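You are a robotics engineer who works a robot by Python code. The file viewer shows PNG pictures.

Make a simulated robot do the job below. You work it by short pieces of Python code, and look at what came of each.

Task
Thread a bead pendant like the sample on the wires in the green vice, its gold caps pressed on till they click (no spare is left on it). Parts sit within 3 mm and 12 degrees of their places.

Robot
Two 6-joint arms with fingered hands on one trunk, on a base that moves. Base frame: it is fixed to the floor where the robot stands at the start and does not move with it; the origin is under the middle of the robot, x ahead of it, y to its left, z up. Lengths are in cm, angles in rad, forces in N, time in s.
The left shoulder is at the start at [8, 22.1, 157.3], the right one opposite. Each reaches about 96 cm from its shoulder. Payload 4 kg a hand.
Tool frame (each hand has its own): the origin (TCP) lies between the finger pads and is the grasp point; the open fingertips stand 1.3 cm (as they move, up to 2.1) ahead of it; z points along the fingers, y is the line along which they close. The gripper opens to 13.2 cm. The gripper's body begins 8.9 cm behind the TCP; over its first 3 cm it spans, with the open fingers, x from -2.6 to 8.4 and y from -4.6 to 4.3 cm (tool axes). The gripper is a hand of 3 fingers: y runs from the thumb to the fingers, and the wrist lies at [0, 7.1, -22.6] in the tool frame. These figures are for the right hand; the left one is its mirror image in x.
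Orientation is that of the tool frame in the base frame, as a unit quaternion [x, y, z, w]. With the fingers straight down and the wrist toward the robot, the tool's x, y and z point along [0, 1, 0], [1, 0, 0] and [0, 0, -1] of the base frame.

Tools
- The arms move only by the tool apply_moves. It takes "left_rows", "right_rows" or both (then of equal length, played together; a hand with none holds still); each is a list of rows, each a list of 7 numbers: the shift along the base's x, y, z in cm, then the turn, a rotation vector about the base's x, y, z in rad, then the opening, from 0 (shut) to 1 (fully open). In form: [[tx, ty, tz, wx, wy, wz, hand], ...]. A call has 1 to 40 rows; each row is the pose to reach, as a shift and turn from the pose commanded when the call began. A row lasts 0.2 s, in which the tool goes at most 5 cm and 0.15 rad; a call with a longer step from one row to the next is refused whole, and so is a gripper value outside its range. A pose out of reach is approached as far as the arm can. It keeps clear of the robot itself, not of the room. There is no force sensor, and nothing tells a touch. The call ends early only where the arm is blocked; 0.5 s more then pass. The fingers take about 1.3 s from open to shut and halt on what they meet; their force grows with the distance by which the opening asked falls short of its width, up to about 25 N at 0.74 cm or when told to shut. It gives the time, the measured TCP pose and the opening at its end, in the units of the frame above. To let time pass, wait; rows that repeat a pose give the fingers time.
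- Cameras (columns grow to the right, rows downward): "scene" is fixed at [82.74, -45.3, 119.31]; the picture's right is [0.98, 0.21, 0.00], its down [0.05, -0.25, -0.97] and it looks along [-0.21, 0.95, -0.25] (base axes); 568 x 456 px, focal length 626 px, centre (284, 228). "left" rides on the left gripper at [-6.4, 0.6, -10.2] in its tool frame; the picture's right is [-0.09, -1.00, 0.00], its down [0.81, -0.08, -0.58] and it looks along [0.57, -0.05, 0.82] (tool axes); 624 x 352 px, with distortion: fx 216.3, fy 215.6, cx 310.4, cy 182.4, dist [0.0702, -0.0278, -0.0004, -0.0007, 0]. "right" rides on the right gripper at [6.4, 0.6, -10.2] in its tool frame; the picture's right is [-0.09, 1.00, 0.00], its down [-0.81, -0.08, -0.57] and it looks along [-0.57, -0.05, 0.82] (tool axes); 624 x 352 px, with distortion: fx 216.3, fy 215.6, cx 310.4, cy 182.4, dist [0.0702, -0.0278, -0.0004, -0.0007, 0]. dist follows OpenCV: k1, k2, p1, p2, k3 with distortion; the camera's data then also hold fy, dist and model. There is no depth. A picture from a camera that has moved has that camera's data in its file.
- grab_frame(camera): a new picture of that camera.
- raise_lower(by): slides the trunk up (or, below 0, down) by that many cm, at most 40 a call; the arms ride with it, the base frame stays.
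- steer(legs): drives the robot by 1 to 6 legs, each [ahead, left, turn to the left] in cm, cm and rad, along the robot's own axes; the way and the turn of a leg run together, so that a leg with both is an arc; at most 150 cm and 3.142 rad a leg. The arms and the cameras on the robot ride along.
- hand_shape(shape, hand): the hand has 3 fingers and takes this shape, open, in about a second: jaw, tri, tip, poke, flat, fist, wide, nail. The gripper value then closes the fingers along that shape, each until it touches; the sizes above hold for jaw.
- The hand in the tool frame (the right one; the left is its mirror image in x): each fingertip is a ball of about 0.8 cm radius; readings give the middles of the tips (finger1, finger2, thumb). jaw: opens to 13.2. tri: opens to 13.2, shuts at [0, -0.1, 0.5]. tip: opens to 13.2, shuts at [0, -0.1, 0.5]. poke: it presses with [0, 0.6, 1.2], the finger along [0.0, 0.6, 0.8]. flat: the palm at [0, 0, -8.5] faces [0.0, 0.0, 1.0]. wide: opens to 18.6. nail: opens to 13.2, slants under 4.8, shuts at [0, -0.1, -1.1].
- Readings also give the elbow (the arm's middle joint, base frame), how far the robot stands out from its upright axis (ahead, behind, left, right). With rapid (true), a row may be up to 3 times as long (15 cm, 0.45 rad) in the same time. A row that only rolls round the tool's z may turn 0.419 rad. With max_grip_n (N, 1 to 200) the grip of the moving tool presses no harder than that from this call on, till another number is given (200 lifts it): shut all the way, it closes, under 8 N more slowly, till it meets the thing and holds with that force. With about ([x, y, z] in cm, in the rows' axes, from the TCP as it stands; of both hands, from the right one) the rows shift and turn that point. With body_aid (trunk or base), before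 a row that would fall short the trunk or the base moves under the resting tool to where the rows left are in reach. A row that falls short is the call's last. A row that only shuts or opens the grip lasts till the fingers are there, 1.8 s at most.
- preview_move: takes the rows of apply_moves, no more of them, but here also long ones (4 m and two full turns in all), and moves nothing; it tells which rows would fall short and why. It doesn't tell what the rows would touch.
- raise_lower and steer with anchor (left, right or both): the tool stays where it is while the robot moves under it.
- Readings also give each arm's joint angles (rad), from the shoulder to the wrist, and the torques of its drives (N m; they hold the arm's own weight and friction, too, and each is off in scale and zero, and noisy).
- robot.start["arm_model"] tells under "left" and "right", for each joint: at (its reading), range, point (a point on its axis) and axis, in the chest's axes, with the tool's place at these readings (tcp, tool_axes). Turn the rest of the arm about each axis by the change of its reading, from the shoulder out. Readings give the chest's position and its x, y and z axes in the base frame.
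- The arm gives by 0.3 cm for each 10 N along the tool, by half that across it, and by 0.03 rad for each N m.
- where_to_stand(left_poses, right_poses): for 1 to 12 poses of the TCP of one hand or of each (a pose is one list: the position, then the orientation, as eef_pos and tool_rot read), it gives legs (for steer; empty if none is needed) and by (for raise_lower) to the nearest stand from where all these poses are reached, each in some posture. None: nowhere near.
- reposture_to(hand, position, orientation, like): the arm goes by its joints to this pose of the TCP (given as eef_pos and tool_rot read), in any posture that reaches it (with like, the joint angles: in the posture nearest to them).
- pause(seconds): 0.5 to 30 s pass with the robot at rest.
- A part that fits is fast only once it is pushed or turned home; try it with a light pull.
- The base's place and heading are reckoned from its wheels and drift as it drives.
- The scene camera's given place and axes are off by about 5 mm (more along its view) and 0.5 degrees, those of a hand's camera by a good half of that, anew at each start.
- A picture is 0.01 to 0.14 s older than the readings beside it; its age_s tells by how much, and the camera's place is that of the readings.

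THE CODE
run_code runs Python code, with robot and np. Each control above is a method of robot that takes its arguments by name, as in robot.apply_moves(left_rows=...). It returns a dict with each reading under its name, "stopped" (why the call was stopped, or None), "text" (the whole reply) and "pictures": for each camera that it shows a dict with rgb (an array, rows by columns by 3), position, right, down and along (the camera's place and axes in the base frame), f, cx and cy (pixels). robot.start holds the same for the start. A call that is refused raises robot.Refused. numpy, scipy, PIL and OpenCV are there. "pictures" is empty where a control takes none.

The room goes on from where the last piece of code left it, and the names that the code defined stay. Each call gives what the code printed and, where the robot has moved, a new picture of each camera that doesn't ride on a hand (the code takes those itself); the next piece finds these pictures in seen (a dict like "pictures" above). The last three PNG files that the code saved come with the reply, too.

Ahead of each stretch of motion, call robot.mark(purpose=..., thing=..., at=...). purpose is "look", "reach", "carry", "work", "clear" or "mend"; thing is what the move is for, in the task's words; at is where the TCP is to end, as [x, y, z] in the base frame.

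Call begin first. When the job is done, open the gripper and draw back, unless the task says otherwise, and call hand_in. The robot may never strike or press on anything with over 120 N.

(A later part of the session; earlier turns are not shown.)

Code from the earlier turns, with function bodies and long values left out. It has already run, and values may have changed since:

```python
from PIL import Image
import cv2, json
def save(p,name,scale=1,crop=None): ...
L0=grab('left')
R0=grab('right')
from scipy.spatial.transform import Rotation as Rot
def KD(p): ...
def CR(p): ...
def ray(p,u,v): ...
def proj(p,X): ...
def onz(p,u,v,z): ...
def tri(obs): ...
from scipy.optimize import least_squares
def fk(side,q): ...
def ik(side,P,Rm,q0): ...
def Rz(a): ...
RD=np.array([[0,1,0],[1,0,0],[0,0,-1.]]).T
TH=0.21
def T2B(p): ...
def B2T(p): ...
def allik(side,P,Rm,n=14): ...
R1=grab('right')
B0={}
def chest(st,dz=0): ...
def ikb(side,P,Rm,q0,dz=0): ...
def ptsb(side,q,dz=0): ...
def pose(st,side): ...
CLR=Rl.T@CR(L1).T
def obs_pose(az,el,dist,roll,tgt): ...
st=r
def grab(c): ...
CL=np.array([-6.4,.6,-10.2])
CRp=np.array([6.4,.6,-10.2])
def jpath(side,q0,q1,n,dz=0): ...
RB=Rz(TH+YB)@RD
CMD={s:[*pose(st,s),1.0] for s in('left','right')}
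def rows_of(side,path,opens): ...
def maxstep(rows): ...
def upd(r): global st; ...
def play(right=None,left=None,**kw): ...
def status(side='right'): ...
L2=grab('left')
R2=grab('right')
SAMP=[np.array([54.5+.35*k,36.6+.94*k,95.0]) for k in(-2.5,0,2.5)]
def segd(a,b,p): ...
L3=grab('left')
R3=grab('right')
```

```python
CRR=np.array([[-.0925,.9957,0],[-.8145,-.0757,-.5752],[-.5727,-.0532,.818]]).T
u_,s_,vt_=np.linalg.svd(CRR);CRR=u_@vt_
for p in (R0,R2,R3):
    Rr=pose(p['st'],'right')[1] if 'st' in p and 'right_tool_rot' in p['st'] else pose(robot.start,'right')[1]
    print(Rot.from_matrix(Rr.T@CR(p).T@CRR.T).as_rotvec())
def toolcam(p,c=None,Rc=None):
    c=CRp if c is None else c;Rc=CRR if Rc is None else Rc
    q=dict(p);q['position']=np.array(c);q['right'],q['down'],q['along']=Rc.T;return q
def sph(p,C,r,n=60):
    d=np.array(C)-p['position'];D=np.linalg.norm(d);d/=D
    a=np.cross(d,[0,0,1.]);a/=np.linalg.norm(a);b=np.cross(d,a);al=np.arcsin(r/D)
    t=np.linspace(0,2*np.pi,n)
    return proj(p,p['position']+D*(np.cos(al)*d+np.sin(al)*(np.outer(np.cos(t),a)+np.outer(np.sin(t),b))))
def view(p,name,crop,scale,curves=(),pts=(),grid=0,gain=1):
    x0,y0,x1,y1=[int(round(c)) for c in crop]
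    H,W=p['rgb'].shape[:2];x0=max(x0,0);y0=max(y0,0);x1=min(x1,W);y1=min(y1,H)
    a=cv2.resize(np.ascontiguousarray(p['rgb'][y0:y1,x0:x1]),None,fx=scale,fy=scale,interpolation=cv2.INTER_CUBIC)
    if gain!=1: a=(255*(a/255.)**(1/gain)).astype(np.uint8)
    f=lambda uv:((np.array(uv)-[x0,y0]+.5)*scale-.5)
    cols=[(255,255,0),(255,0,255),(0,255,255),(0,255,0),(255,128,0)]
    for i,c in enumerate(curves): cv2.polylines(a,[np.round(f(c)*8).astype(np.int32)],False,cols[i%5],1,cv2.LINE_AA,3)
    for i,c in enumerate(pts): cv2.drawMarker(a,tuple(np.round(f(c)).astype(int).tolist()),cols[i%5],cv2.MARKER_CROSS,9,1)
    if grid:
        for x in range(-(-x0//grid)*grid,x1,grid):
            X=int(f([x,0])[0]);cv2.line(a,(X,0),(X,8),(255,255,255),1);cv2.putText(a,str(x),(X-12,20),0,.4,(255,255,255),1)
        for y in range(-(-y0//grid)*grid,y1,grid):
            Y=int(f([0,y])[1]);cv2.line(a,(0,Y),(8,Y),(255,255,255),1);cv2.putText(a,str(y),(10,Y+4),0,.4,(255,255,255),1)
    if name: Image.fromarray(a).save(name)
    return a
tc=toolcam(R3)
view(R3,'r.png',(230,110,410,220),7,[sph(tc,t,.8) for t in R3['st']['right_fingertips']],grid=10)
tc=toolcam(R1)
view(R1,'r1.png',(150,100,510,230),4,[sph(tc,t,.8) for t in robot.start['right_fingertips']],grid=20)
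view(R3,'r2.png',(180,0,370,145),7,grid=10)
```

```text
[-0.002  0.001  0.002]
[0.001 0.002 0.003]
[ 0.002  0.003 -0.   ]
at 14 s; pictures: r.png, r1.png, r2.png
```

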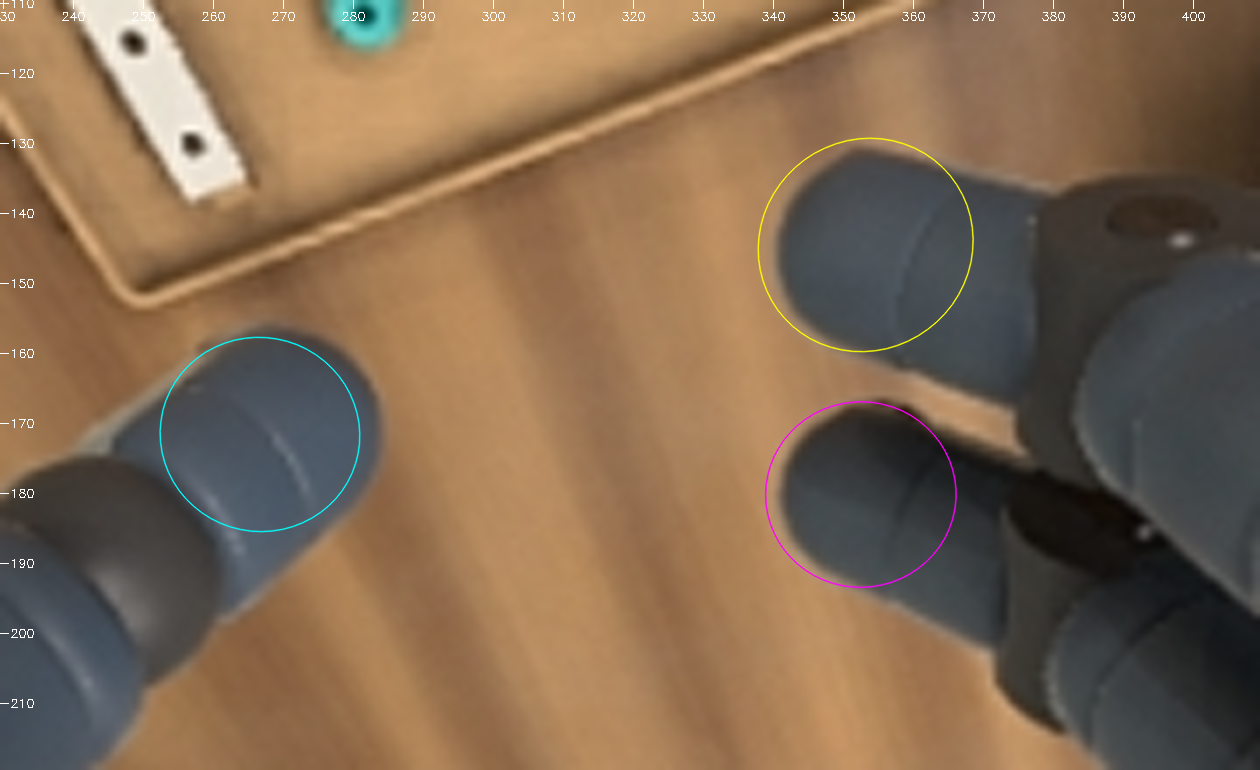

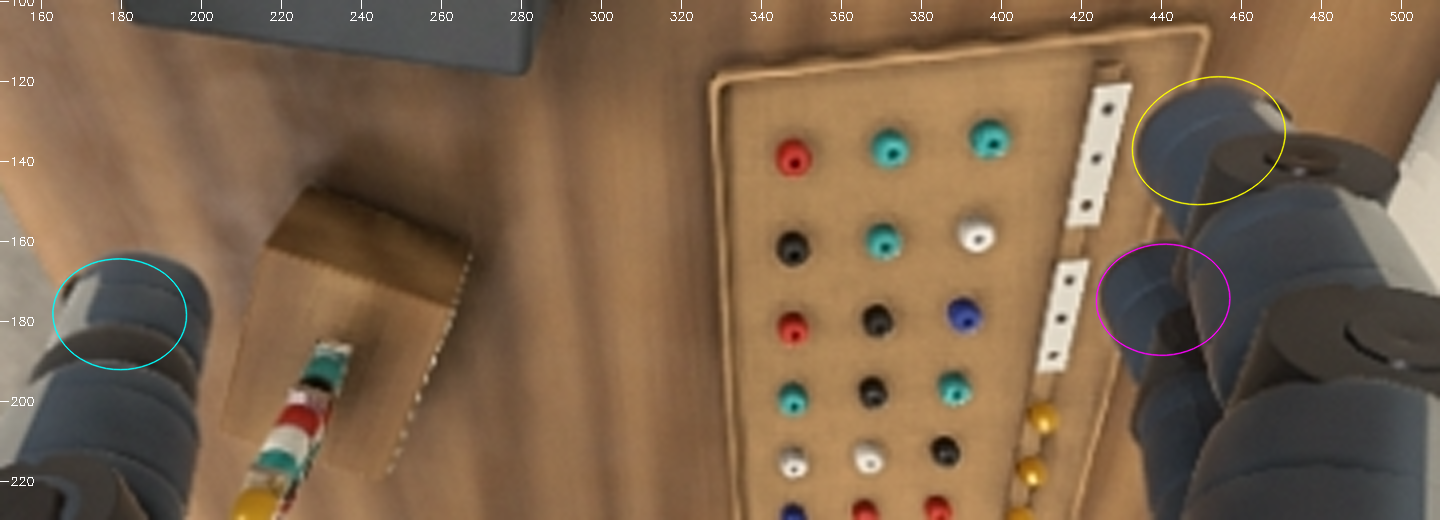

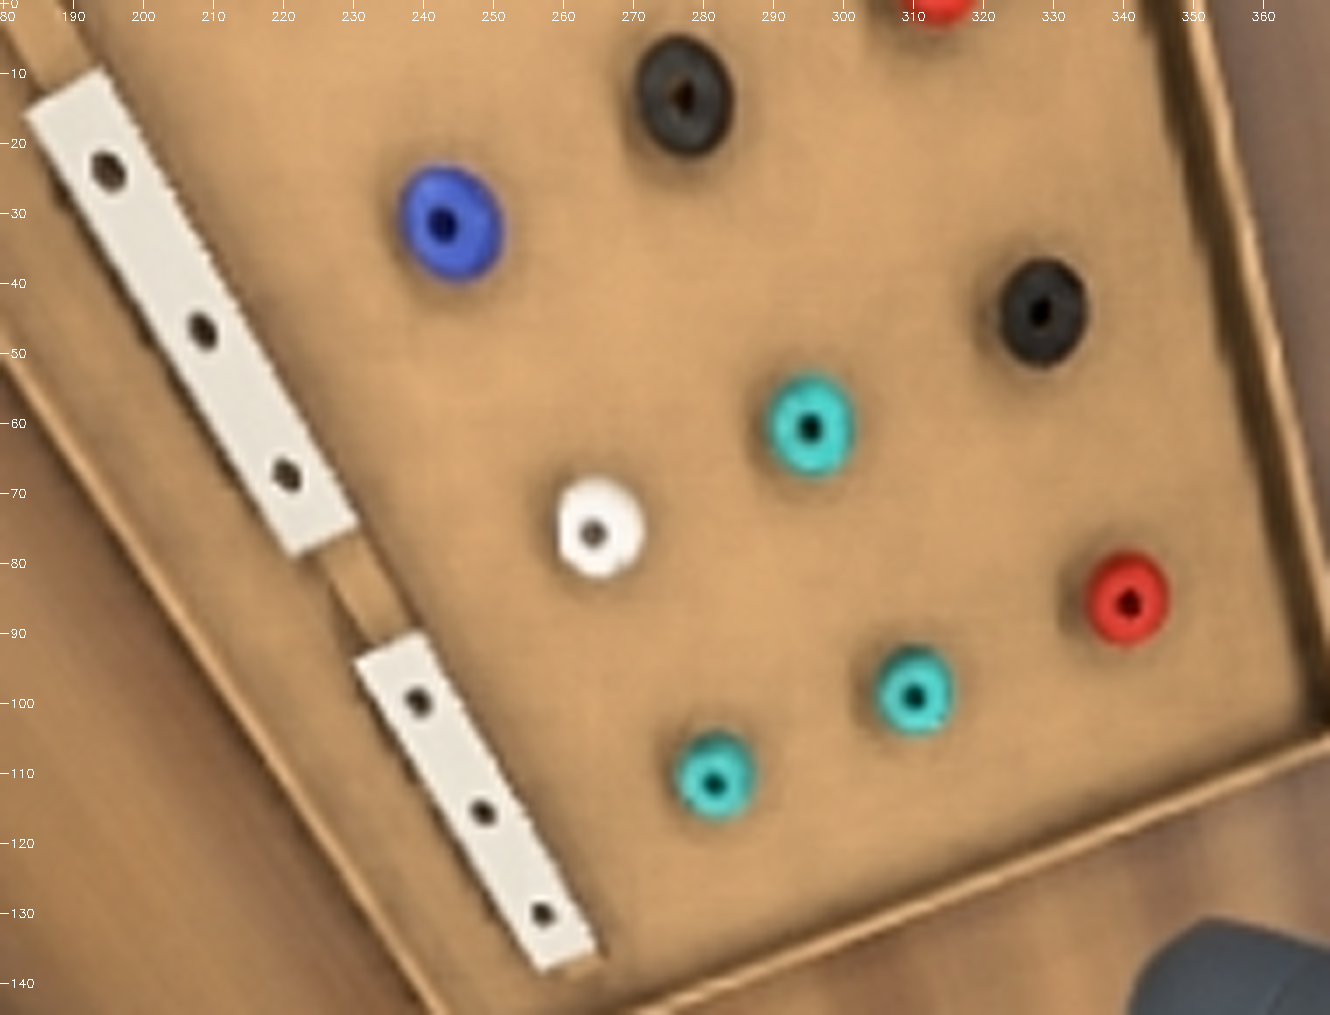

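```python
from scipy import ndimage as ndi
def samp(img,uv):
    uv=np.asarray(uv)
    if img.ndim==2: return ndi.map_coordinates(img.astype(float),[uv[...,1],uv[...,0]],order=1,mode='nearest')
    return np.stack([samp(img[...,c],uv) for c in range(3)],-1)
def ball_edges(p,C,r,angs):
    # edge points on the silhouette near the predicted circle
    cur=sph(p,C,r,181);c=cur[:-1].mean(0);out=[]
    img=p['rgb'].astype(float);f=img[...,0]-img[...,2]
    for a in np.radians(angs):
        d=np.array([np.cos(a),np.sin(a)]);i=np.argmax((cur-c)@d/np.linalg.norm(cur-c,axis=1));r0=np.linalg.norm(cur[i]-c)
        t=np.arange(r0-7,r0+8,.1);g=samp(ndi.gaussian_filter(img.sum(2),.5),c+t[:,None]*d);dg=ndi.gaussian_filter1d(np.gradient(g),5)
        out.append(c+t[np.argmax(np.abs(dg))]*d)
    return np.array(out)
FT=[]
for p,tips,angs in((R3,R3['st']['right_fingertips'],[range(125,250,10),range(125,250,10),range(-100,35,10)]),(R2,R2['st']['right_fingertips'],[range(125,250,10),range(125,250,10),range(-100,35,10)]),(R0,robot.start['right_fingertips'],[range(160,260,10),range(160,250,10),range(-80,0,10)])):
    tc=toolcam(p)
    for j in range(3): FT.append((j,np.array(tips[j]),ball_edges(tc,tips[j],.8,list(angs[j]))))
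def ft_res(c,Rc,rad):
    tc=toolcam(R3,c,Rc);out=[]
    K,D=KD(tc)
    for j,C,E in FT:
        n=cv2.undistortPoints(E[:,None,:].copy(),K,D)[:,0];d=np.c_[n,np.ones(len(n))]@Rc.T;d/=np.linalg.norm(d,axis=1)[:,None]
        out+=list(np.linalg.norm(np.cross(C-c,d),axis=1)-rad[j==2])
    return np.array(out)
f=lambda x:np.r_[ft_res(CRp+x[:3],CRR,x[3:5].tolist())/.03,x[:3]/.25]
s=least_squares(f,[0,0,0,.8,.8],loss='soft_l1');print(s.x,np.std(s.fun[:-3])*.03)
tc=toolcam(R3,CRp+s.x[:3])
view(R3,'r.png',(230,110,410,220),7,[sph(tc,t,s.x[3+(j==2)]) for j,t in enumerate(R3['st']['right_fingertips'])],pts=np.vstack([e[2] for e in FT[:3]]))
view(R0,'r1.png',(150,100,510,230),4,[sph(tc,t,s.x[3+(j==2)]) for j,t in enumerate(robot.start['right_fingertips'])],pts=np.vstack([e[2] for e in FT[6:]]))
```

```text
[ 0.147 -0.069 -0.266  0.703  0.877] 0.02431120408716752
at 14 s; pictures: r.png, r1.png
```

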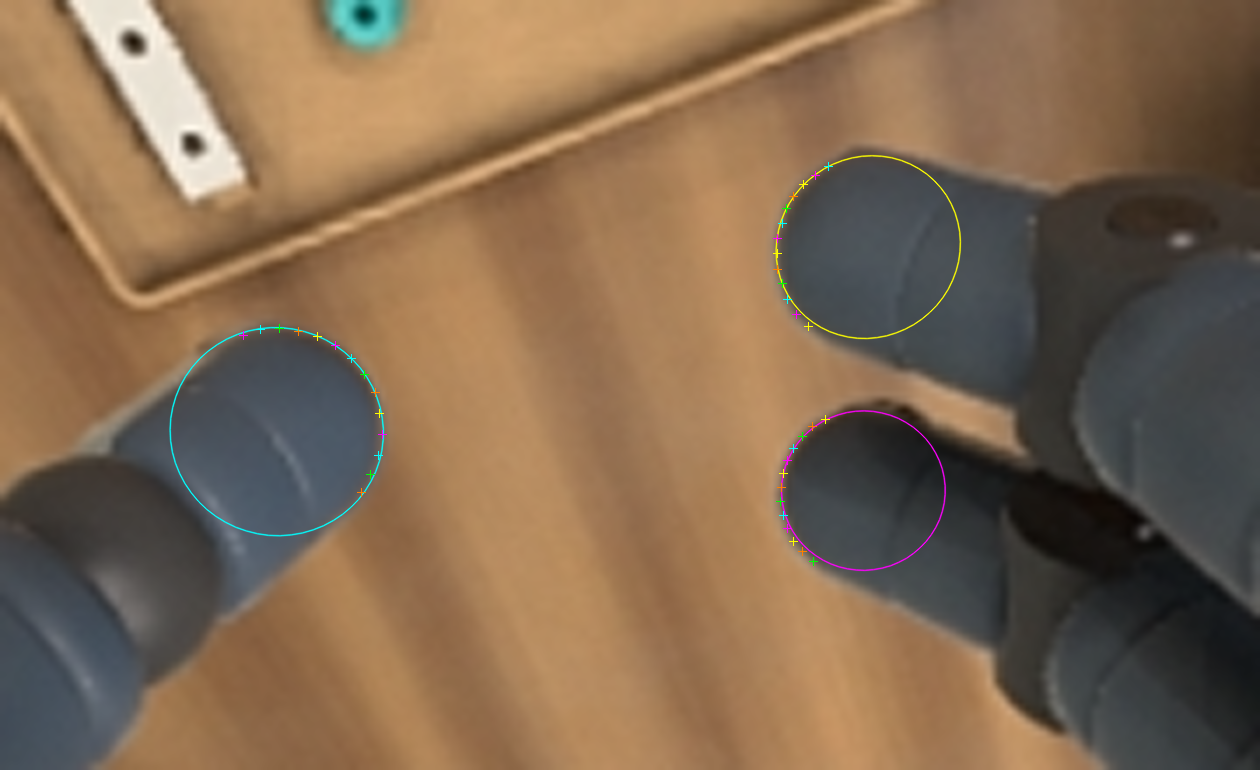

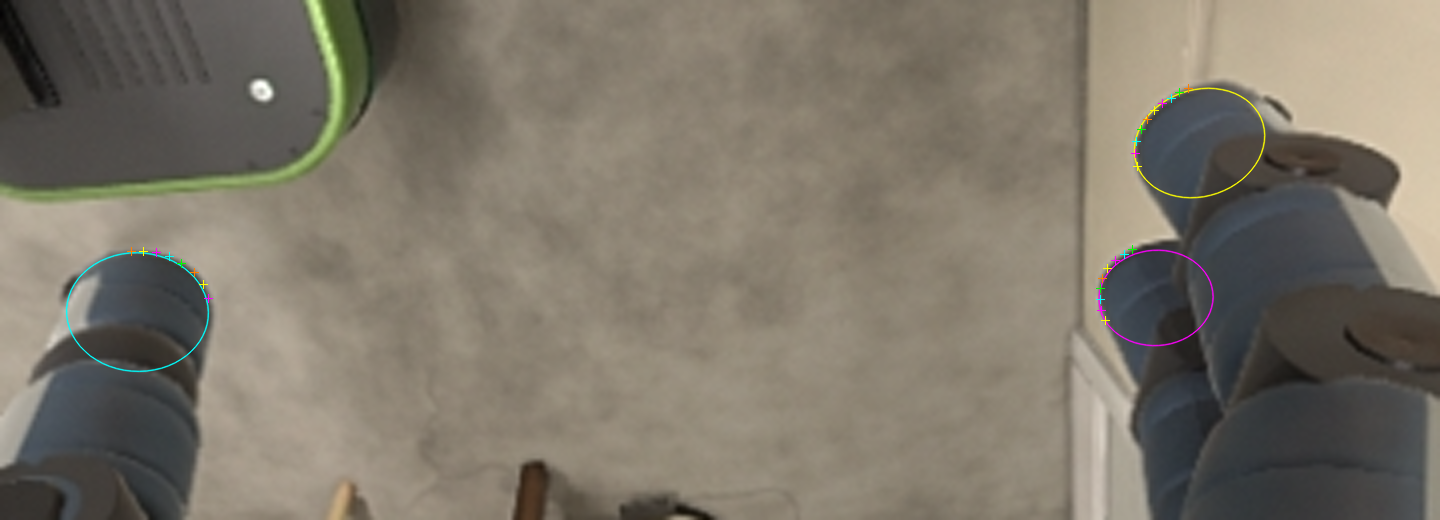

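```python
CR_off=s.x[:3].copy()
def blob(p,uv,rad,it=3,ch=None):
    g=p['rgb'].astype(float).max(2) if ch is None else ch
    uv=np.array(uv,float);H,W=g.shape
    if not(rad+2<uv[0]<W-rad-2 and rad+2<uv[1]<H-rad-2): return None
    t=np.arange(-rad,rad+.01,.25);X,Y=np.meshgrid(t,t);m=X**2+Y**2<=rad**2
    for _ in range(it):
        I=samp(g,np.stack([uv[0]+X,uv[1]+Y],-1));lo=I[m].min();hi=np.percentile(I[m],75)
        w=np.clip((lo+.6*(hi-lo))-I,0,None)*m
        if w.sum()<=0: return None
        uv=uv+[(w*X).sum()/w.sum(),(w*Y).sum()/w.sum()]
    return uv
man1={(0,5):(269,366),(1,5):(465,347),(2,5):(667,328),(1,4):(451,533),(2,4):(637,519),(0,3):(271,709),(2,3):(616,682),(0,2):(268,852),(2,2):(594,829),(0,1):(267,976),(1,1):(421,967),(0,0):(269,1089),(1,0):(416,1081),(2,0):(563,1073),'B2c':(896,258),'B2b':(873,357),'B2a':(853,450),'B1c':(819,601),'B1b':(802,677),'B1a':(786,750)}
man3={(0,5):(1129,603),(1,5):(915,696),(2,5):(715,783),(1,4):(810,428),(2,4):(593,533),(2,3):(442,225),(0,4):(1040,312),(1,3):(686,97),'B2c':(543,914),'B2b':(484,812),'B2a':(418,701),'B1c':(287,476),'B1b':(203,331),'B1a':(108,171)}
OBS={}
OBS['R1']={k:blob(R1,(np.array(v)+.5)/8-.5+[315,95],2) for k,v in man1.items()}
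OBS['R3']={k:blob(R3,(np.array(v)+.5)/7-.5+[180,0],3) for k,v in man3.items()}
OBS['R2']={}
for k in man3:
    if k in man1:
        X,e=tri([(R1,*OBS['R1'][k]),(R3,*OBS['R3'][k])]);b=blob(R2,proj(R2,X),2.2,5)
        if b is not None: OBS['R2'][k]=b
        print(k,B2T(X),e,b-proj(R2,X))
view(R2,'r.png',(220,0,360,115),8,pts=list(OBS['R2'].values()),grid=10)
```

```text
(0, 5) [31.    25.515 81.781] [0.156, 0.156] [ 1.45  -0.936]
(1, 5) [34.548 25.542 81.769] [0.158, 0.158] [ 1.062 -0.662]
(2, 5) [38.095 25.577 81.797] [0.164, 0.164] [ 0.36  -0.808]
(1, 4) [34.557 21.597 81.783] [0.144, 0.144] [ 1.209 -1.052]
(2, 4) [38.102 21.641 81.79 ] [0.143, 0.143] [ 1.023 -1.078]
(2, 3) [38.126 17.704 81.879] [0.154, 0.154] [ 1.249 -1.373]
B2c [41.848 26.486 81.721] [0.168, 0.168] [ 0.935 -0.668]
B2b [41.855 24.615 81.72 ] [0.16, 0.16] [ 1.009 -0.949]
B2a [41.872 22.735 81.745] [0.175, 0.175] [ 1.046 -0.946]
B1c [41.853 19.394 81.793] [0.162, 0.162] [ 0.985 -1.188]
B1b [41.875 17.531 81.779] [0.167, 0.167] [ 0.927 -1.345]
B1a [41.874 15.652 81.81 ] [0.162, 0.162] [ 0.936 -1.406]
at 14 s; pictures: r.png
```

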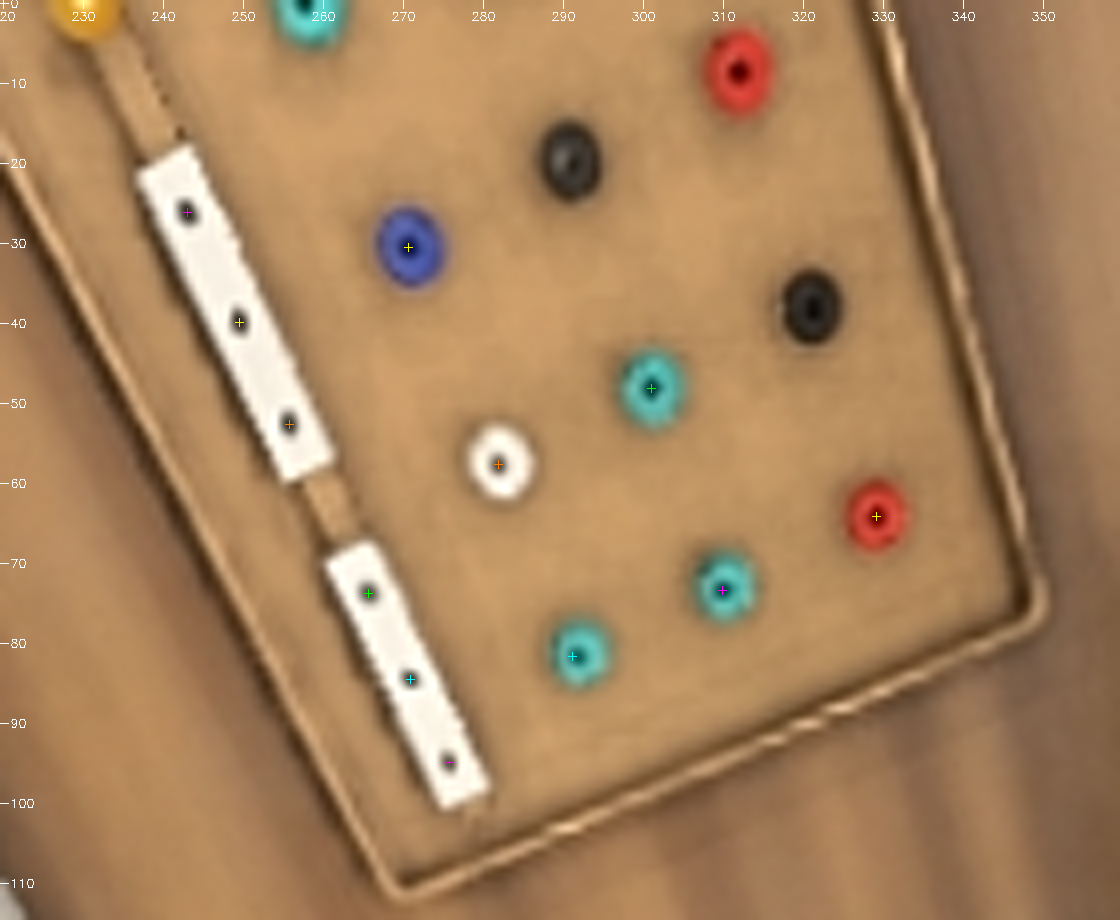

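```python
def toolprior(p,side='right',useread=True):
    Cp,CRm=(CRp,CRR) if side=='right' else (CL,CLR)
    Rc=Rot.from_matrix(CR(p).T@CRm.T)
    if not useread: return p['position']-Rc.apply(Cp),Rc.as_matrix()
    P,R=pose(p['st'],side);Rm=Rot.concatenate([Rc,Rot.from_matrix(R)]).mean()
    return (P+p['position']-Rm.apply(Cp))/2,Rm.as_matrix()
VIEWS={'R1':(R1,*toolprior(R1,useread=False),1.5),'R2':(R2,*toolprior(R2),1),'R3':(R3,*toolprior(R3),1)}
K_,D_=KD(R3)
def fproj(C,Rc,X):
    c=(np.atleast_2d(X)-C)@Rc;n=c[:,:2]/c[:,2:];x,y=n.T;r2=x*x+y*y;k1,k2,p1,p2,_=D_;f=1+k1*r2+k2*r2*r2
    return np.c_[K_[0,0]*(x*f+2*p1*x*y+p2*(r2+2*x*x))+K_[0,2],K_[1,1]*(y*f+p1*(r2+2*y*y)+2*p2*x*y)+K_[1,2]]
PTS={k:B0[k]+[0,0,-.3] for k in B0}
for k in man1:
    if k not in PTS: PTS[k]=onz(R1,*OBS['R1'][k],81.8)
RV=lambda v:Rot.from_rotvec(v).as_matrix()
def BA(verbose=True):
    global CC,CCR,PTS,VP,ZTOP,RAD
    vs=list(VIEWS);ks=[k for k in PTS if any(k in OBS[v] for v in vs)];ki={k:i for i,k in enumerate(ks)}
    isb=np.array([isinstance(k,tuple) for k in ks])
    def un(x): return x[:3],x[3:6],x[6:8],x[8],x[9:11],x[11:11+6*len(vs)].reshape(-1,6),x[11+6*len(vs):].reshape(-1,3)
    def f(x):
        c,w,rad,zt,dpp,vp,X=un(x);Rc=CRR@RV(w);out=[ft_res(CRp+c,Rc,rad.tolist())/.1,c/.25,w/.005,(X[isb,2]-zt)/.02,dpp/.001]
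        for v,d in zip(vs,vp):
            p,P,R,sg=VIEWS[v];Rt=RV(d[3:])@R;kk=list(OBS[v])
            out+=[d[:3]/(.07*sg),d[3:]/(.002*sg),((fproj(P+d[:3]+Rt@(CRp+c),Rt@Rc,X[[ki[k] for k in kk]])-np.array([OBS[v][k] for k in kk]))/.25).ravel()]
        return np.concatenate(out)
    x0=np.r_[CR_off,0,0,0,.72,.87,81.9,0,0,np.zeros(6*len(vs)),np.ravel([PTS[k] for k in ks])]
    s=least_squares(f,x0,loss='soft_l1',f_scale=2,x_scale='jac');c,w,rad,zt,dpp,vp,X=un(s.x)
    CC=CRp+c;CCR=CRR@RV(w);ZTOP=zt;RAD=rad
    for k in ks: PTS[k]=X[ki[k]]
    VP={v:(VIEWS[v][1]+d[:3],RV(d[3:])@VIEWS[v][2]) for v,d in zip(vs,vp)}
    cov=np.linalg.inv(s.jac.T@s.jac);sd=np.sqrt(np.diag(cov))
    if verbose: print('cam',c,w,'sd',sd[:6],'rad',rad,'ztop',zt,sd[8],'cost',s.cost,len(s.fun));print(vp)
BA()
def campose(p,P,R):
    q=dict(p);q['position']=P+R@CC;q['right'],q['down'],q['along']=(R@CCR).T;return q
for k in PTS: print(k,B2T(PTS[k]))
```

```text
cam [ 0.143 -0.056 -0.235] [-0.002 -0.003 -0.003] sd [0.052 0.067 0.063 0.003 0.003 0.003] rad [0.733 0.857] ztop 81.72651514106796 0.19444140632879636 cost 8.658097251233674 241
[[-0.026 -0.045 -0.008  0.     0.001 -0.   ]
 [ 0.008  0.003  0.015 -0.    -0.     0.001]
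 [ 0.004  0.017 -0.011  0.     0.    -0.001]]
(0, 0) [31.059  5.613 81.727]
(1, 0) [34.663  5.62  81.727]
(2, 0) [38.345  6.318 81.727]
(0, 1) [31.005  9.549 81.727]
(1, 1) [34.623  9.617 81.727]
(2, 1) [38.522 10.414 81.732]
(0, 2) [31.003 13.493 81.727]
(1, 2) [34.956 14.411 81.764]
(2, 2) [38.195 13.628 81.727]
(0, 3) [31.03  17.506 81.727]
(1, 3) [34.538 17.609 81.727]
(2, 3) [38.176 17.583 81.731]
(0, 4) [31.016 21.46  81.727]
(1, 4) [34.553 21.53  81.725]
(2, 4) [38.139 21.575 81.726]
(0, 5) [30.945 25.487 81.725]
(1, 5) [34.542 25.522 81.725]
(2, 5) [38.144 25.549 81.726]
B2c [41.907 26.481 81.688]
B2b [41.912 24.585 81.681]
B2a [41.933 22.688 81.7  ]
B1c [41.923 19.307 81.736]
B1b [41.95  17.42  81.709]
B1a [41.953 15.521 81.74 ]
at 14 s; pictures: none, as the robot has not moved
```

```python
view(L3,'l3.png',(305,85,400,170),12,grid=10)
view(L2,'l2.png',(365,0,440,50),12,grid=10)
view(R3,'r.png',(490,225,590,335),10,grid=10)
```

```text
at 14 s; pictures: l3.png, l2.png, r.png
```

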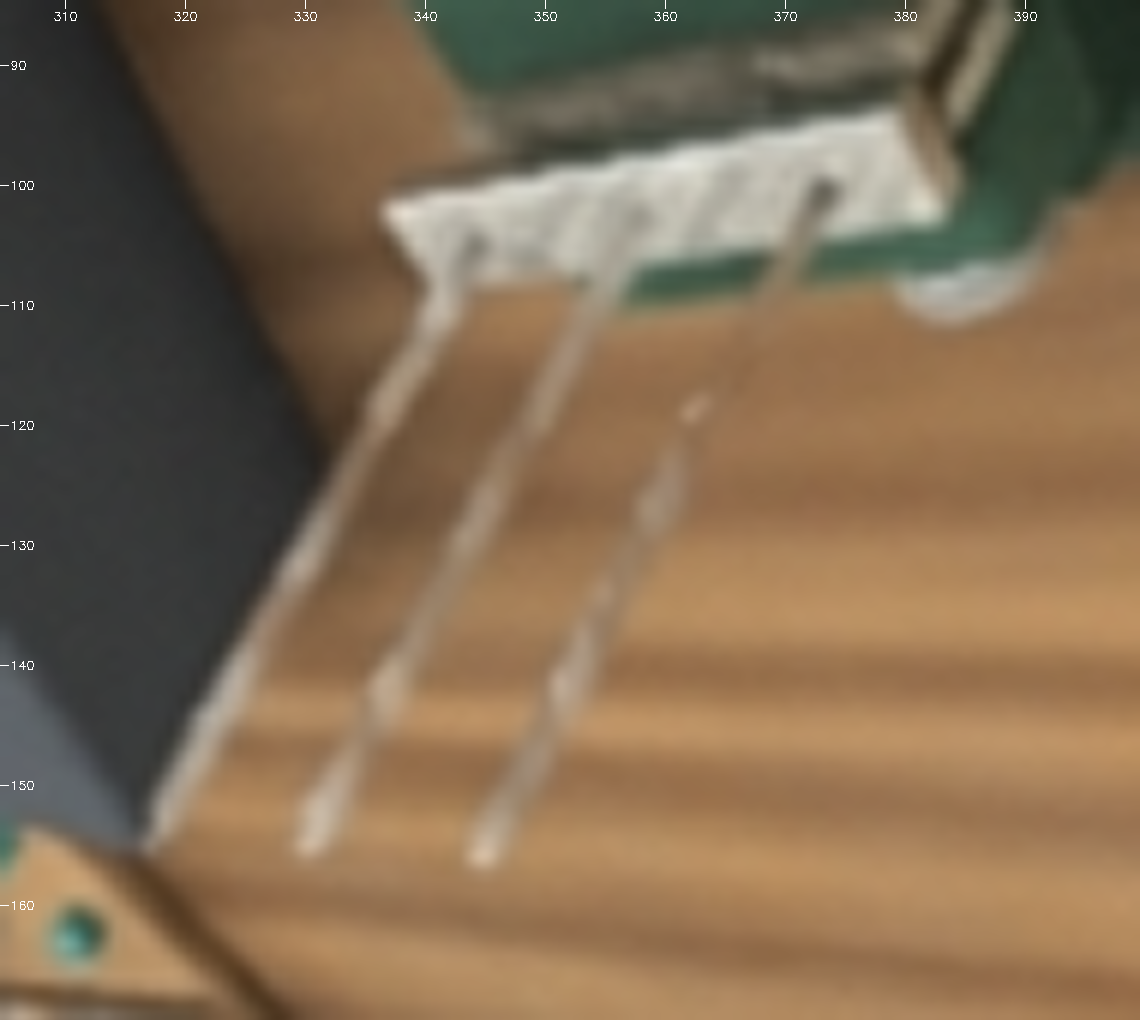

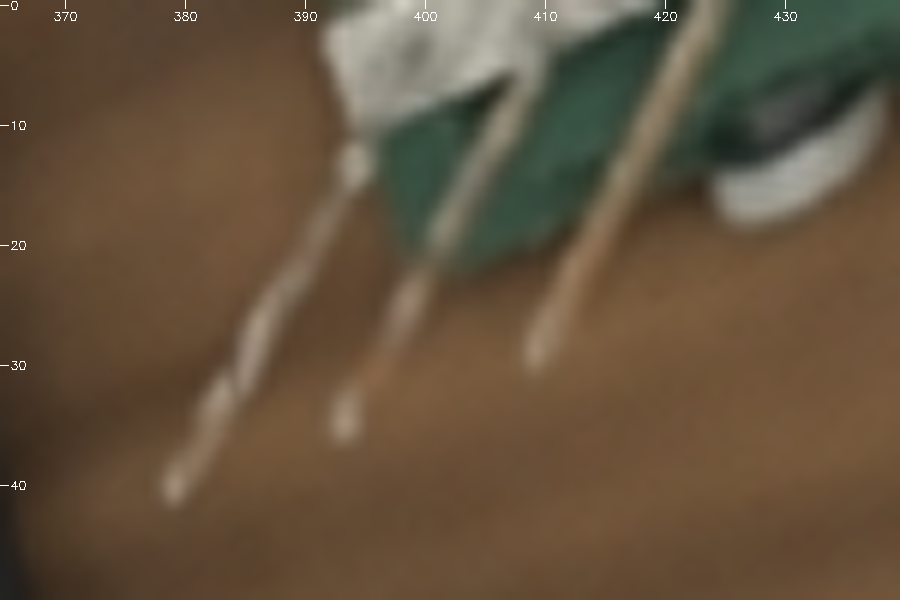

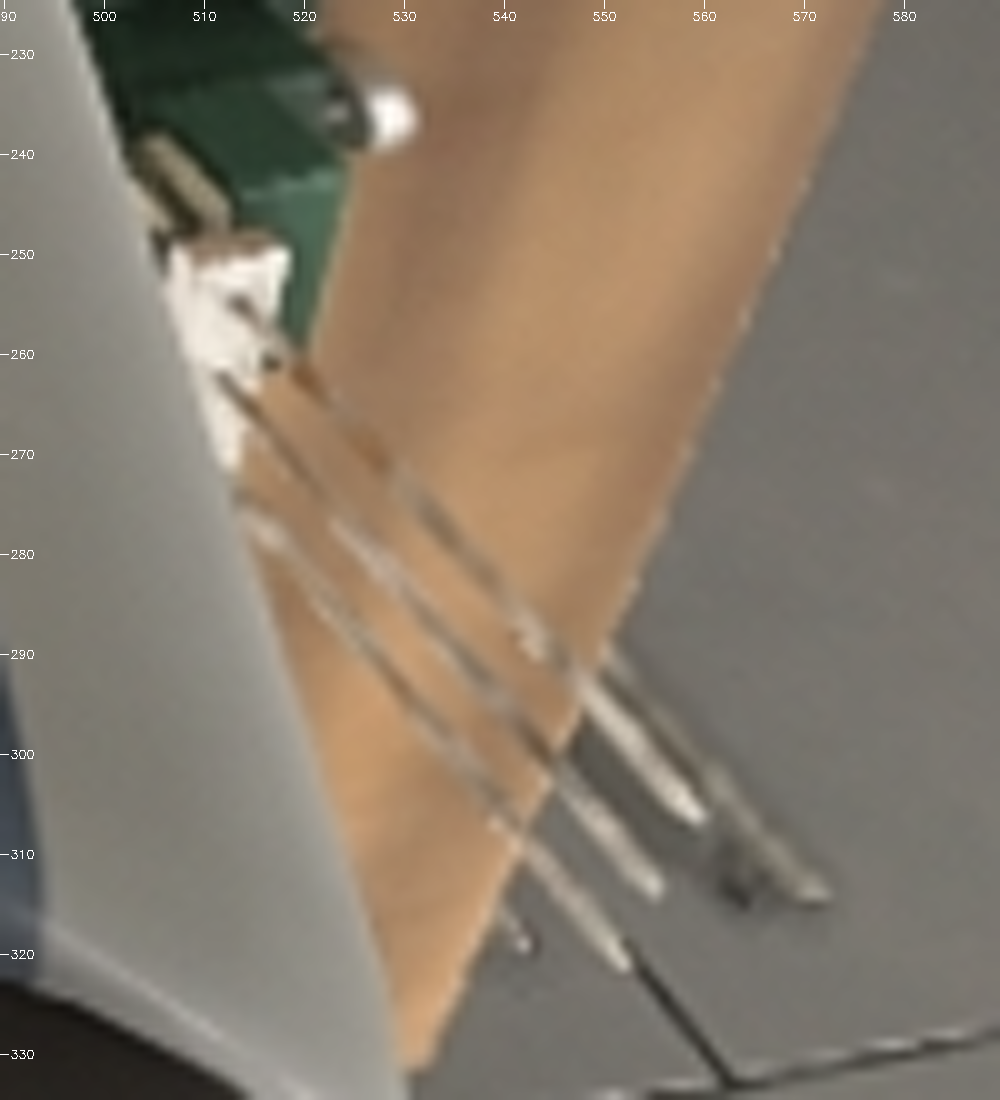

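```python
R3c=campose(R3,*VP['R3'])
tipsL3=[(316.8,155.4),(330.2,156.0),(344.6,156.7)];tipsL2=[(378.8,41.6),(393.0,36.3),(409.0,30.4)];tipsR3=[(560.3,307.2),(555.8,314.3),(552.4,321.8)];tipsL0=[(13.7,57.7),(29.5,82.2),(45.7,105)]
rootL3=[(344.0,104.8),(357.6,102.6),(373.3,100.6)];rootL0=[(84.5,47.7),(95.8,67.8),(106.5,86.3)];rootR3=[(513,254.8),(511.5,262)]
for i in range(3):
    for ob in ([(L3,*tipsL3[i]),(L2,*tipsL2[i])],[(L3,*tipsL3[i]),(L2,*tipsL2[i]),(R3c,*tipsR3[i])],[(L3,*tipsL3[i]),(L2,*tipsL2[i]),(L0,*tipsL0[i])]):
        X,e=tri(ob);print(i,B2T(X),e)
    X,e=tri([(L3,*rootL3[i]),(L0,*rootL0[i])]);print('root',B2T(X),e)
```

```text
0 [15.623 55.467 93.928] [0.083, 0.083]
0 [15.355 55.624 94.124] [0.21, 0.106, 0.236]
0 [15.516 55.601 94.   ] [0.085, 0.119, 0.088]
root [15.44  55.671 86.781] [0.074, 0.074]
1 [15.723 57.342 93.862] [0.097, 0.097]
1 [15.428 57.517 94.093] [0.216, 0.122, 0.221]
1 [15.585 57.507 93.983] [0.093, 0.143, 0.081]
root [15.488 57.568 86.805] [0.063, 0.063]
2 [15.765 59.253 93.864] [0.067, 0.067]
2 [15.45  59.452 94.145] [0.176, 0.136, 0.178]
2 [15.608 59.423 94.007] [0.064, 0.131, 0.084]
root [15.597 59.463 86.794] [0.082, 0.082]
at 14 s; pictures: none, as the robot has not moved
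```

```python
WT=[T2B([15.5,55.6,94.0]),T2B([15.55,57.5,94.0]),T2B([15.6,59.4,94.0])]
def ease(s): return s*s*(3-2*s)
def line(side,P,R=None,o=None,n=None,v=3.0):
    P0,R0_,o0=CMD[side];R=R0_ if R is None else R;o=o0 if o is None else o
    w=Rot.from_matrix(R@R0_.T).as_rotvec();P=np.array(P,float)
    if n is None: n=max(2,int(np.ceil(max(np.linalg.norm(P-P0)*1.5/v,np.linalg.norm(w)*1.5/.12))))
    ss=[ease((i+1)/n) for i in range(n)]
    return [(P0+(P-P0)*s,RV(w*s)@R0_) for s in ss],[o0+(o-o0)*s for s in ss]
GB=np.array([0,.38,0])
PLo,RLo=obs_pose(np.radians(133),np.radians(19),18.5,np.radians(152),WT[1]-[0,0,1.5])
qL,e,m=ikb('left',PLo,RLo,st['left_joint angles']);print('left',B2T(PLo),qL,e,m)
print('tips',[B2T(PLo+RLo@np.array(t)).round(1) for t in st['left_fingertips']],'wrist',B2T(PLo+RLo@[0,7.1,-22.6]),'cam',B2T(PLo+RLo@CL))
```

```text
left [11.058 61.913 94.072] [ 0.784 -0.063  0.     2.099  0.438 -1.615 -2.63 ] 7.742047097602981e-15 0.3718629075793518
tips [array([ 5.8, 57. , 96. ]), array([ 7.5, 56.1, 97.3]), array([15.7, 66.8, 90.7])] wrist [  1.832  71.272 113.781] cam [ 3.62  70.293 98.523]
at 14 s; pictures: none, as the robot has not moved
```

```python
def rec(name):
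    p=grab('right');P,R=toolprior(p)
    VIEWS[name]=(p,P,R,1);OBS[name]={}
    return p
# keep the commanded pose in step with what is measured
CMD['right'][0]=(VP['R3'][0]+VP['R2'][0]-[0,0,18])/2;CMD['right'][1]=Rot.from_matrix([VP['R3'][1],VP['R2'][1]]).mean().as_matrix()
k=(1,5)
Pg=PTS[k]-RB@GB+[0,0,2.6]
robot.mark(purpose='reach',thing='teal bead',at=list(map(float,Pg-[0,0,2.4])))
play(right=line('right',Pg,RB,.13));status()
R4=rec('R4');print(VIEWS['R4'][1]-Pg)
c4=campose(R4,*VIEWS['R4'][1:3])
view(R4,'r.png',(160,0,460,230),4,pts=[proj(c4,PTS[k]) for k in PTS],grid=20)
```

```text
extra {"right joints allow a turn about the tool's z of": [1.396, -0.524]}
right t 15.4 T [34.996 25.362 84.35 ] err [ 0.098 -0.031  0.025] rot [-0.004  0.002  0.001] gap 1.7 [[1.19, 1.64, 0.48], [-1.2, 1.55, 0.5], [-0.01, -1.69, 0.38]] q [-0.447, 0.49, 0.0, 1.157, -0.497, -1.141, -2.316] chest [11.29, 33.04, 139.39]
[-0.01  -0.091 -0.02 ]
at 15 s; pictures: scene, r.png
```

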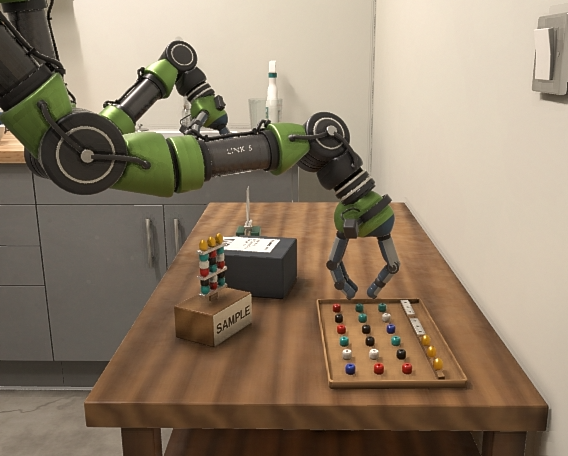

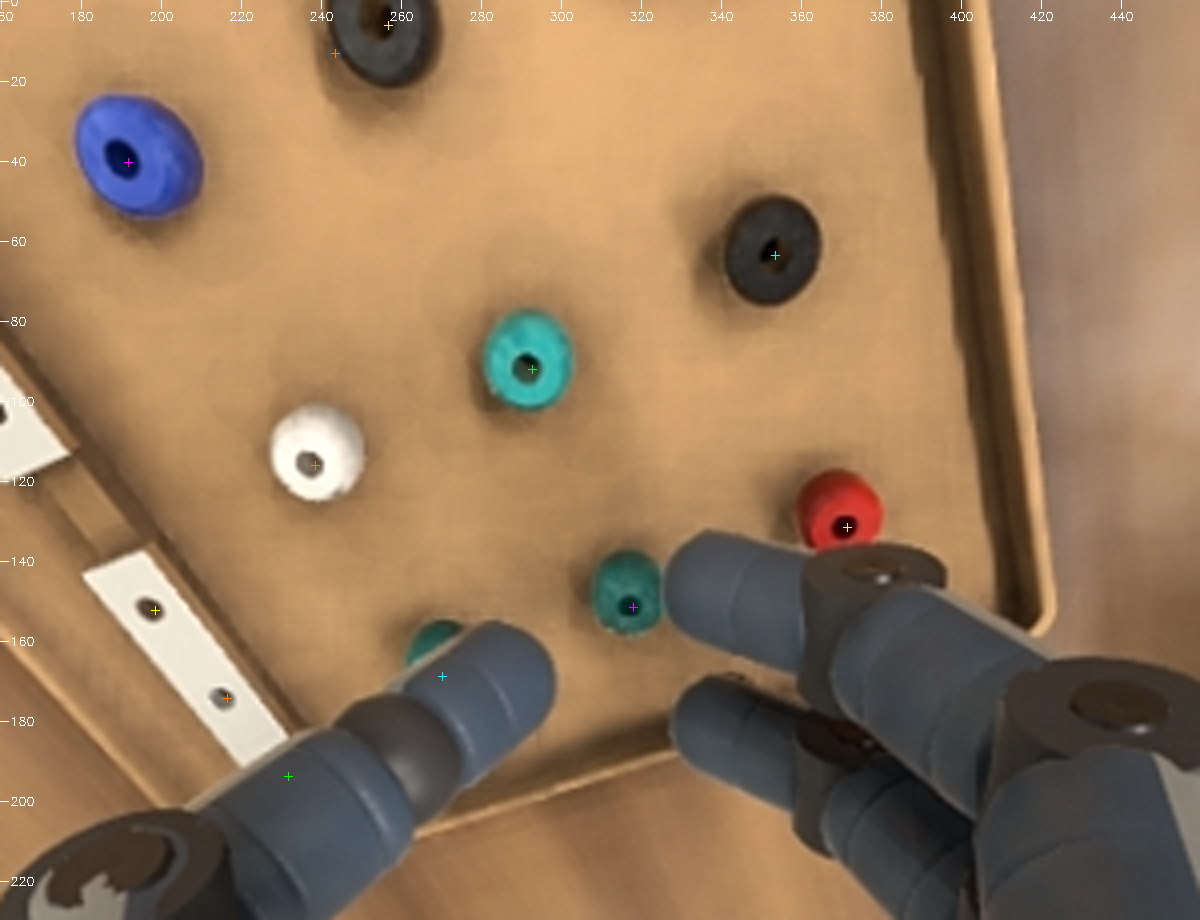

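```python
for k in [(2,3),(1,4),(2,4),(0,5),(1,5),'B2a','B2b']:
    uv=proj(c4,PTS[k]);rad=.33*216/((PTS[k]-c4['position'])@c4['along'])
    OBS['R4'][k]=blob(R4,uv,rad,5);print(k,OBS['R4'][k]-uv)
tc=toolcam(R4,CC,CCR)
for j,an in enumerate([range(125,250,10),range(125,250,10),range(-80,35,10)]):
    t=np.array(R4['st']['right_fingertips'][j]);FT.append((j,t,ball_edges(tc,t,RAD[int(j==2)],list(an))))
BA()
c4=campose(R4,*VP['R4'])
def circ(p,C,r,ax=(0,0,1),n=41):
    ax=np.array(ax,float);a=np.cross(ax,[1,0,0]);a/=np.linalg.norm(a);b=np.cross(ax,a);t=np.linspace(0,2*np.pi,n)
    return proj(p,np.array(C)+r*(np.outer(np.cos(t),a)+np.outer(np.sin(t),b)))
def barrel(p,top,R=.6,H=1.1,e=.25,ax=(0,0,1)):
    ax=np.array(ax,float);pts=[]
    for a in np.linspace(0,np.pi/2,5):
        rr=R-e+e*np.cos(a);dz=e-e*np.sin(a)
        pts+=[circ(p,top-ax*dz,rr,ax),circ(p,top-ax*(H-dz),rr,ax)]
    h=cv2.convexHull(np.vstack(pts).astype(np.float32))[:,0];return np.vstack([h,h[:1]]).astype(float)
cur=[]
for k in [(2,3),(1,4),(2,4),(0,5),(1,5)]: cur+=[barrel(c4,PTS[k]),circ(c4,PTS[k],.18)]
view(R4,'r.png',(215,65,395,175),7,cur,grid=10)
view(R4,'r2.png',(275,120,375,210),12,grid=10,gain=1.4)
```

```text
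(2, 3) [-1.523 -1.014]
(1, 4) [-1.201 -0.715]
(2, 4) [-1.343 -0.406]
(0, 5) [-0.775 -0.062]
(1, 5) [-0.839 -0.019]
B2a [-1.178 -0.173]
B2b [-1.079 -0.141]
cam [ 0.128 -0.021 -0.2  ] [-0.001 -0.005 -0.002] sd [0.045 0.061 0.056 0.002 0.003 0.003] rad [0.74 0.88] ztop 81.72723462057071 0.1121413747648685 cost 20.072318990335678 299
[[ 0.    -0.05   0.006 -0.     0.    -0.   ]
 [ 0.009 -0.     0.014 -0.    -0.     0.   ]
 [ 0.018  0.003 -0.004  0.    -0.    -0.001]
 [-0.028  0.019 -0.013 -0.    -0.     0.   ]]
at 15 s; pictures: r.png, r2.png
```

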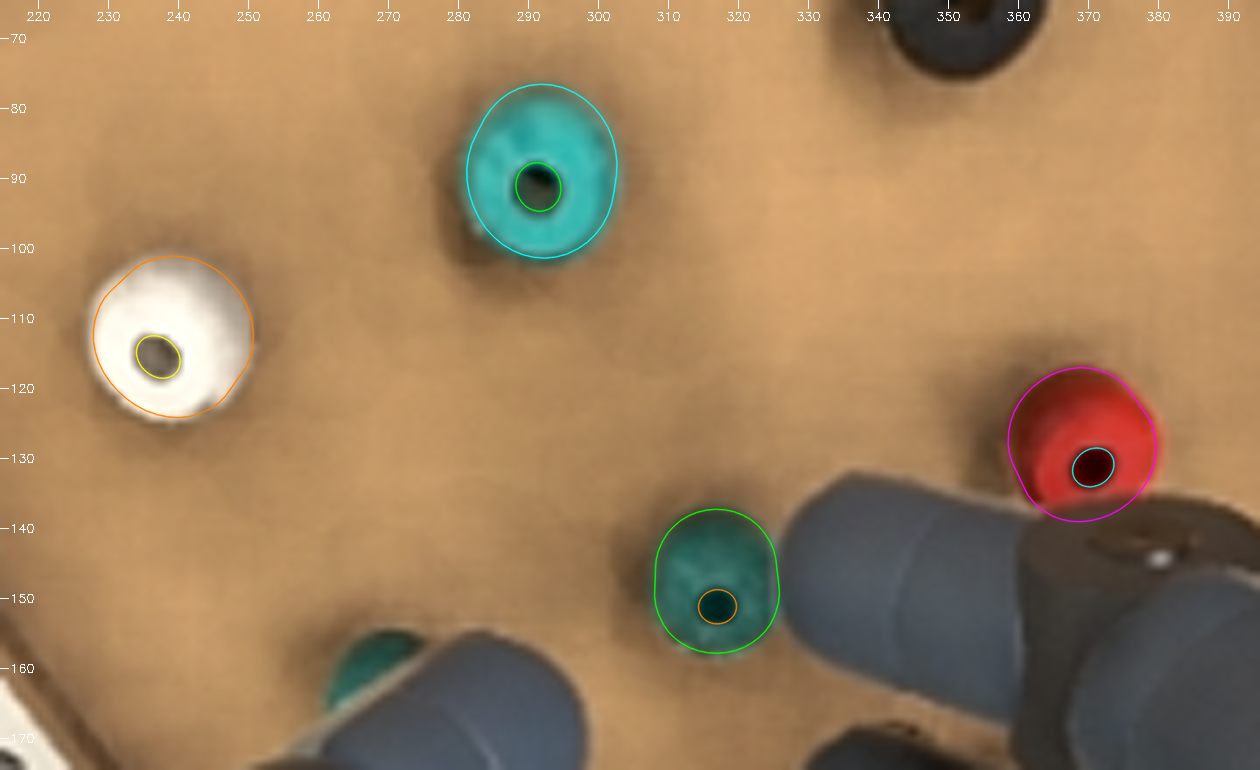

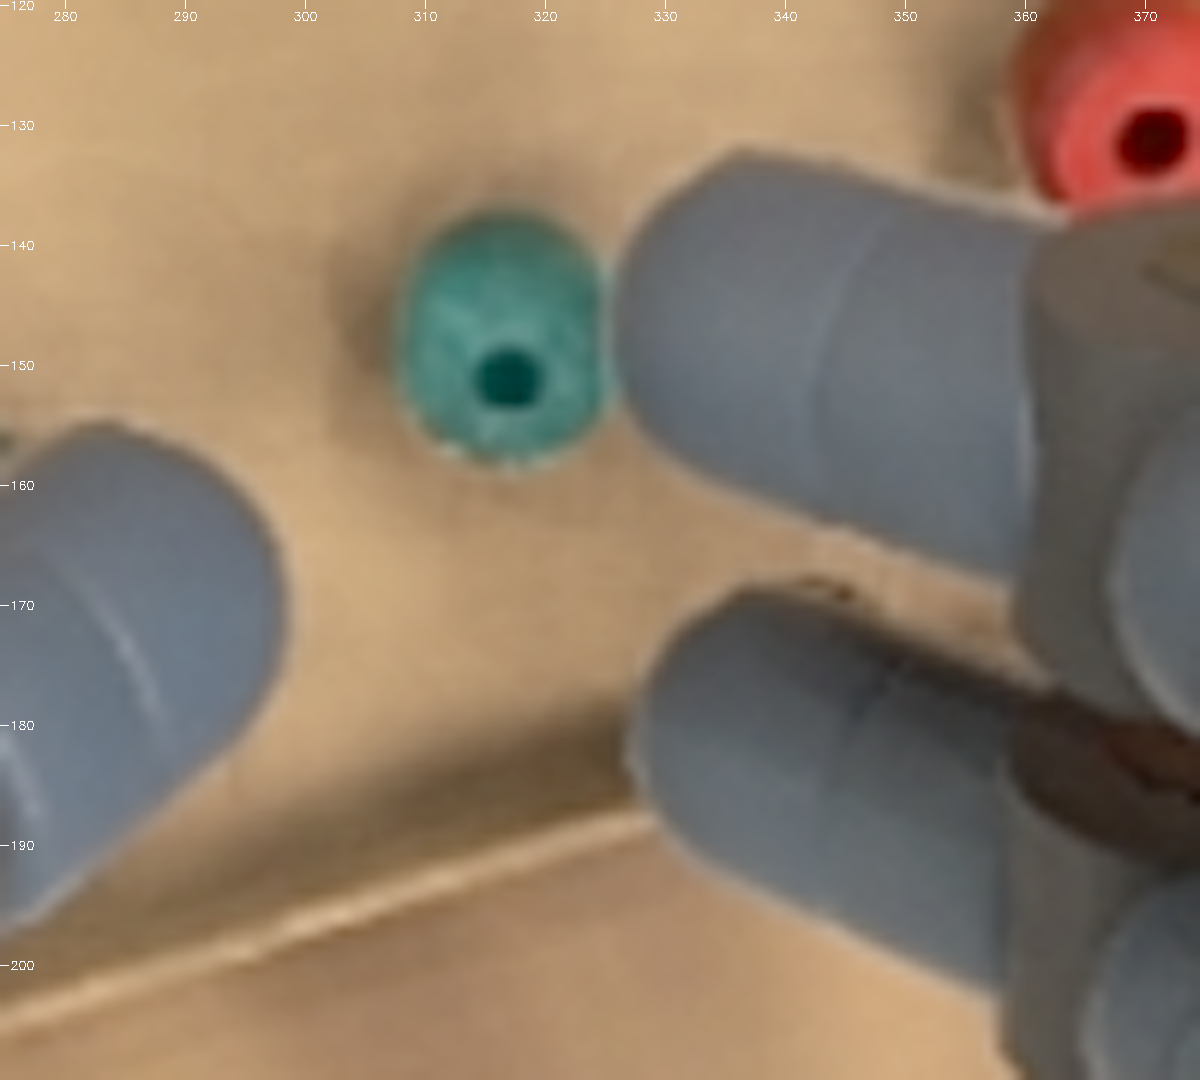

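```python
k=(1,5);P,R=VP['R4']
print('bead in tool',R.T@(PTS[k]-P),'tilt',Rot.from_matrix(R@RB.T).as_rotvec())
GB=np.array([0,.38,.26])
dP=PTS[k]-R@GB-P;print(dP)
path,op=line('right',CMD['right'][0]+dP,n=4);play(right=(path,[.095]*4));status()
R5=rec('R5');tc=toolcam(R5,CC,CCR)
view(R5,'r.png',(200,60,440,220),5,[barrel(tc,GB,ax=(0,0,-1)),circ(tc,GB,.19)]+[sph(tc,t,RAD[int(j==2)]) for j,t in enumerate(st['right_fingertips'])],grid=10,gain=1.3)
view(grab('scene'),'s.png',(315,265,415,335),10)
```

```text
bead in tool [-0.073  0.334  2.564] tilt [-0.005 -0.     0.001]
[ 0.051  0.058 -2.304]
extra {"right joints allow a turn about the tool's z of": [1.047, -0.524]}
right t 16.8 T [34.938 25.425 81.97 ] err [-0.023 -0.039 -0.051] rot [-0.004  0.002  0.001] gap 1.39 [[1.18, 1.44, 0.49], [-1.17, 1.43, 0.53], [-0.01, -1.47, 0.43]] q [-0.447, 0.501, 0.0, 1.077, -0.515, -1.08, -2.278] chest [11.29, 33.04, 139.39]
at 17 s; pictures: scene, r.png, s.png
```

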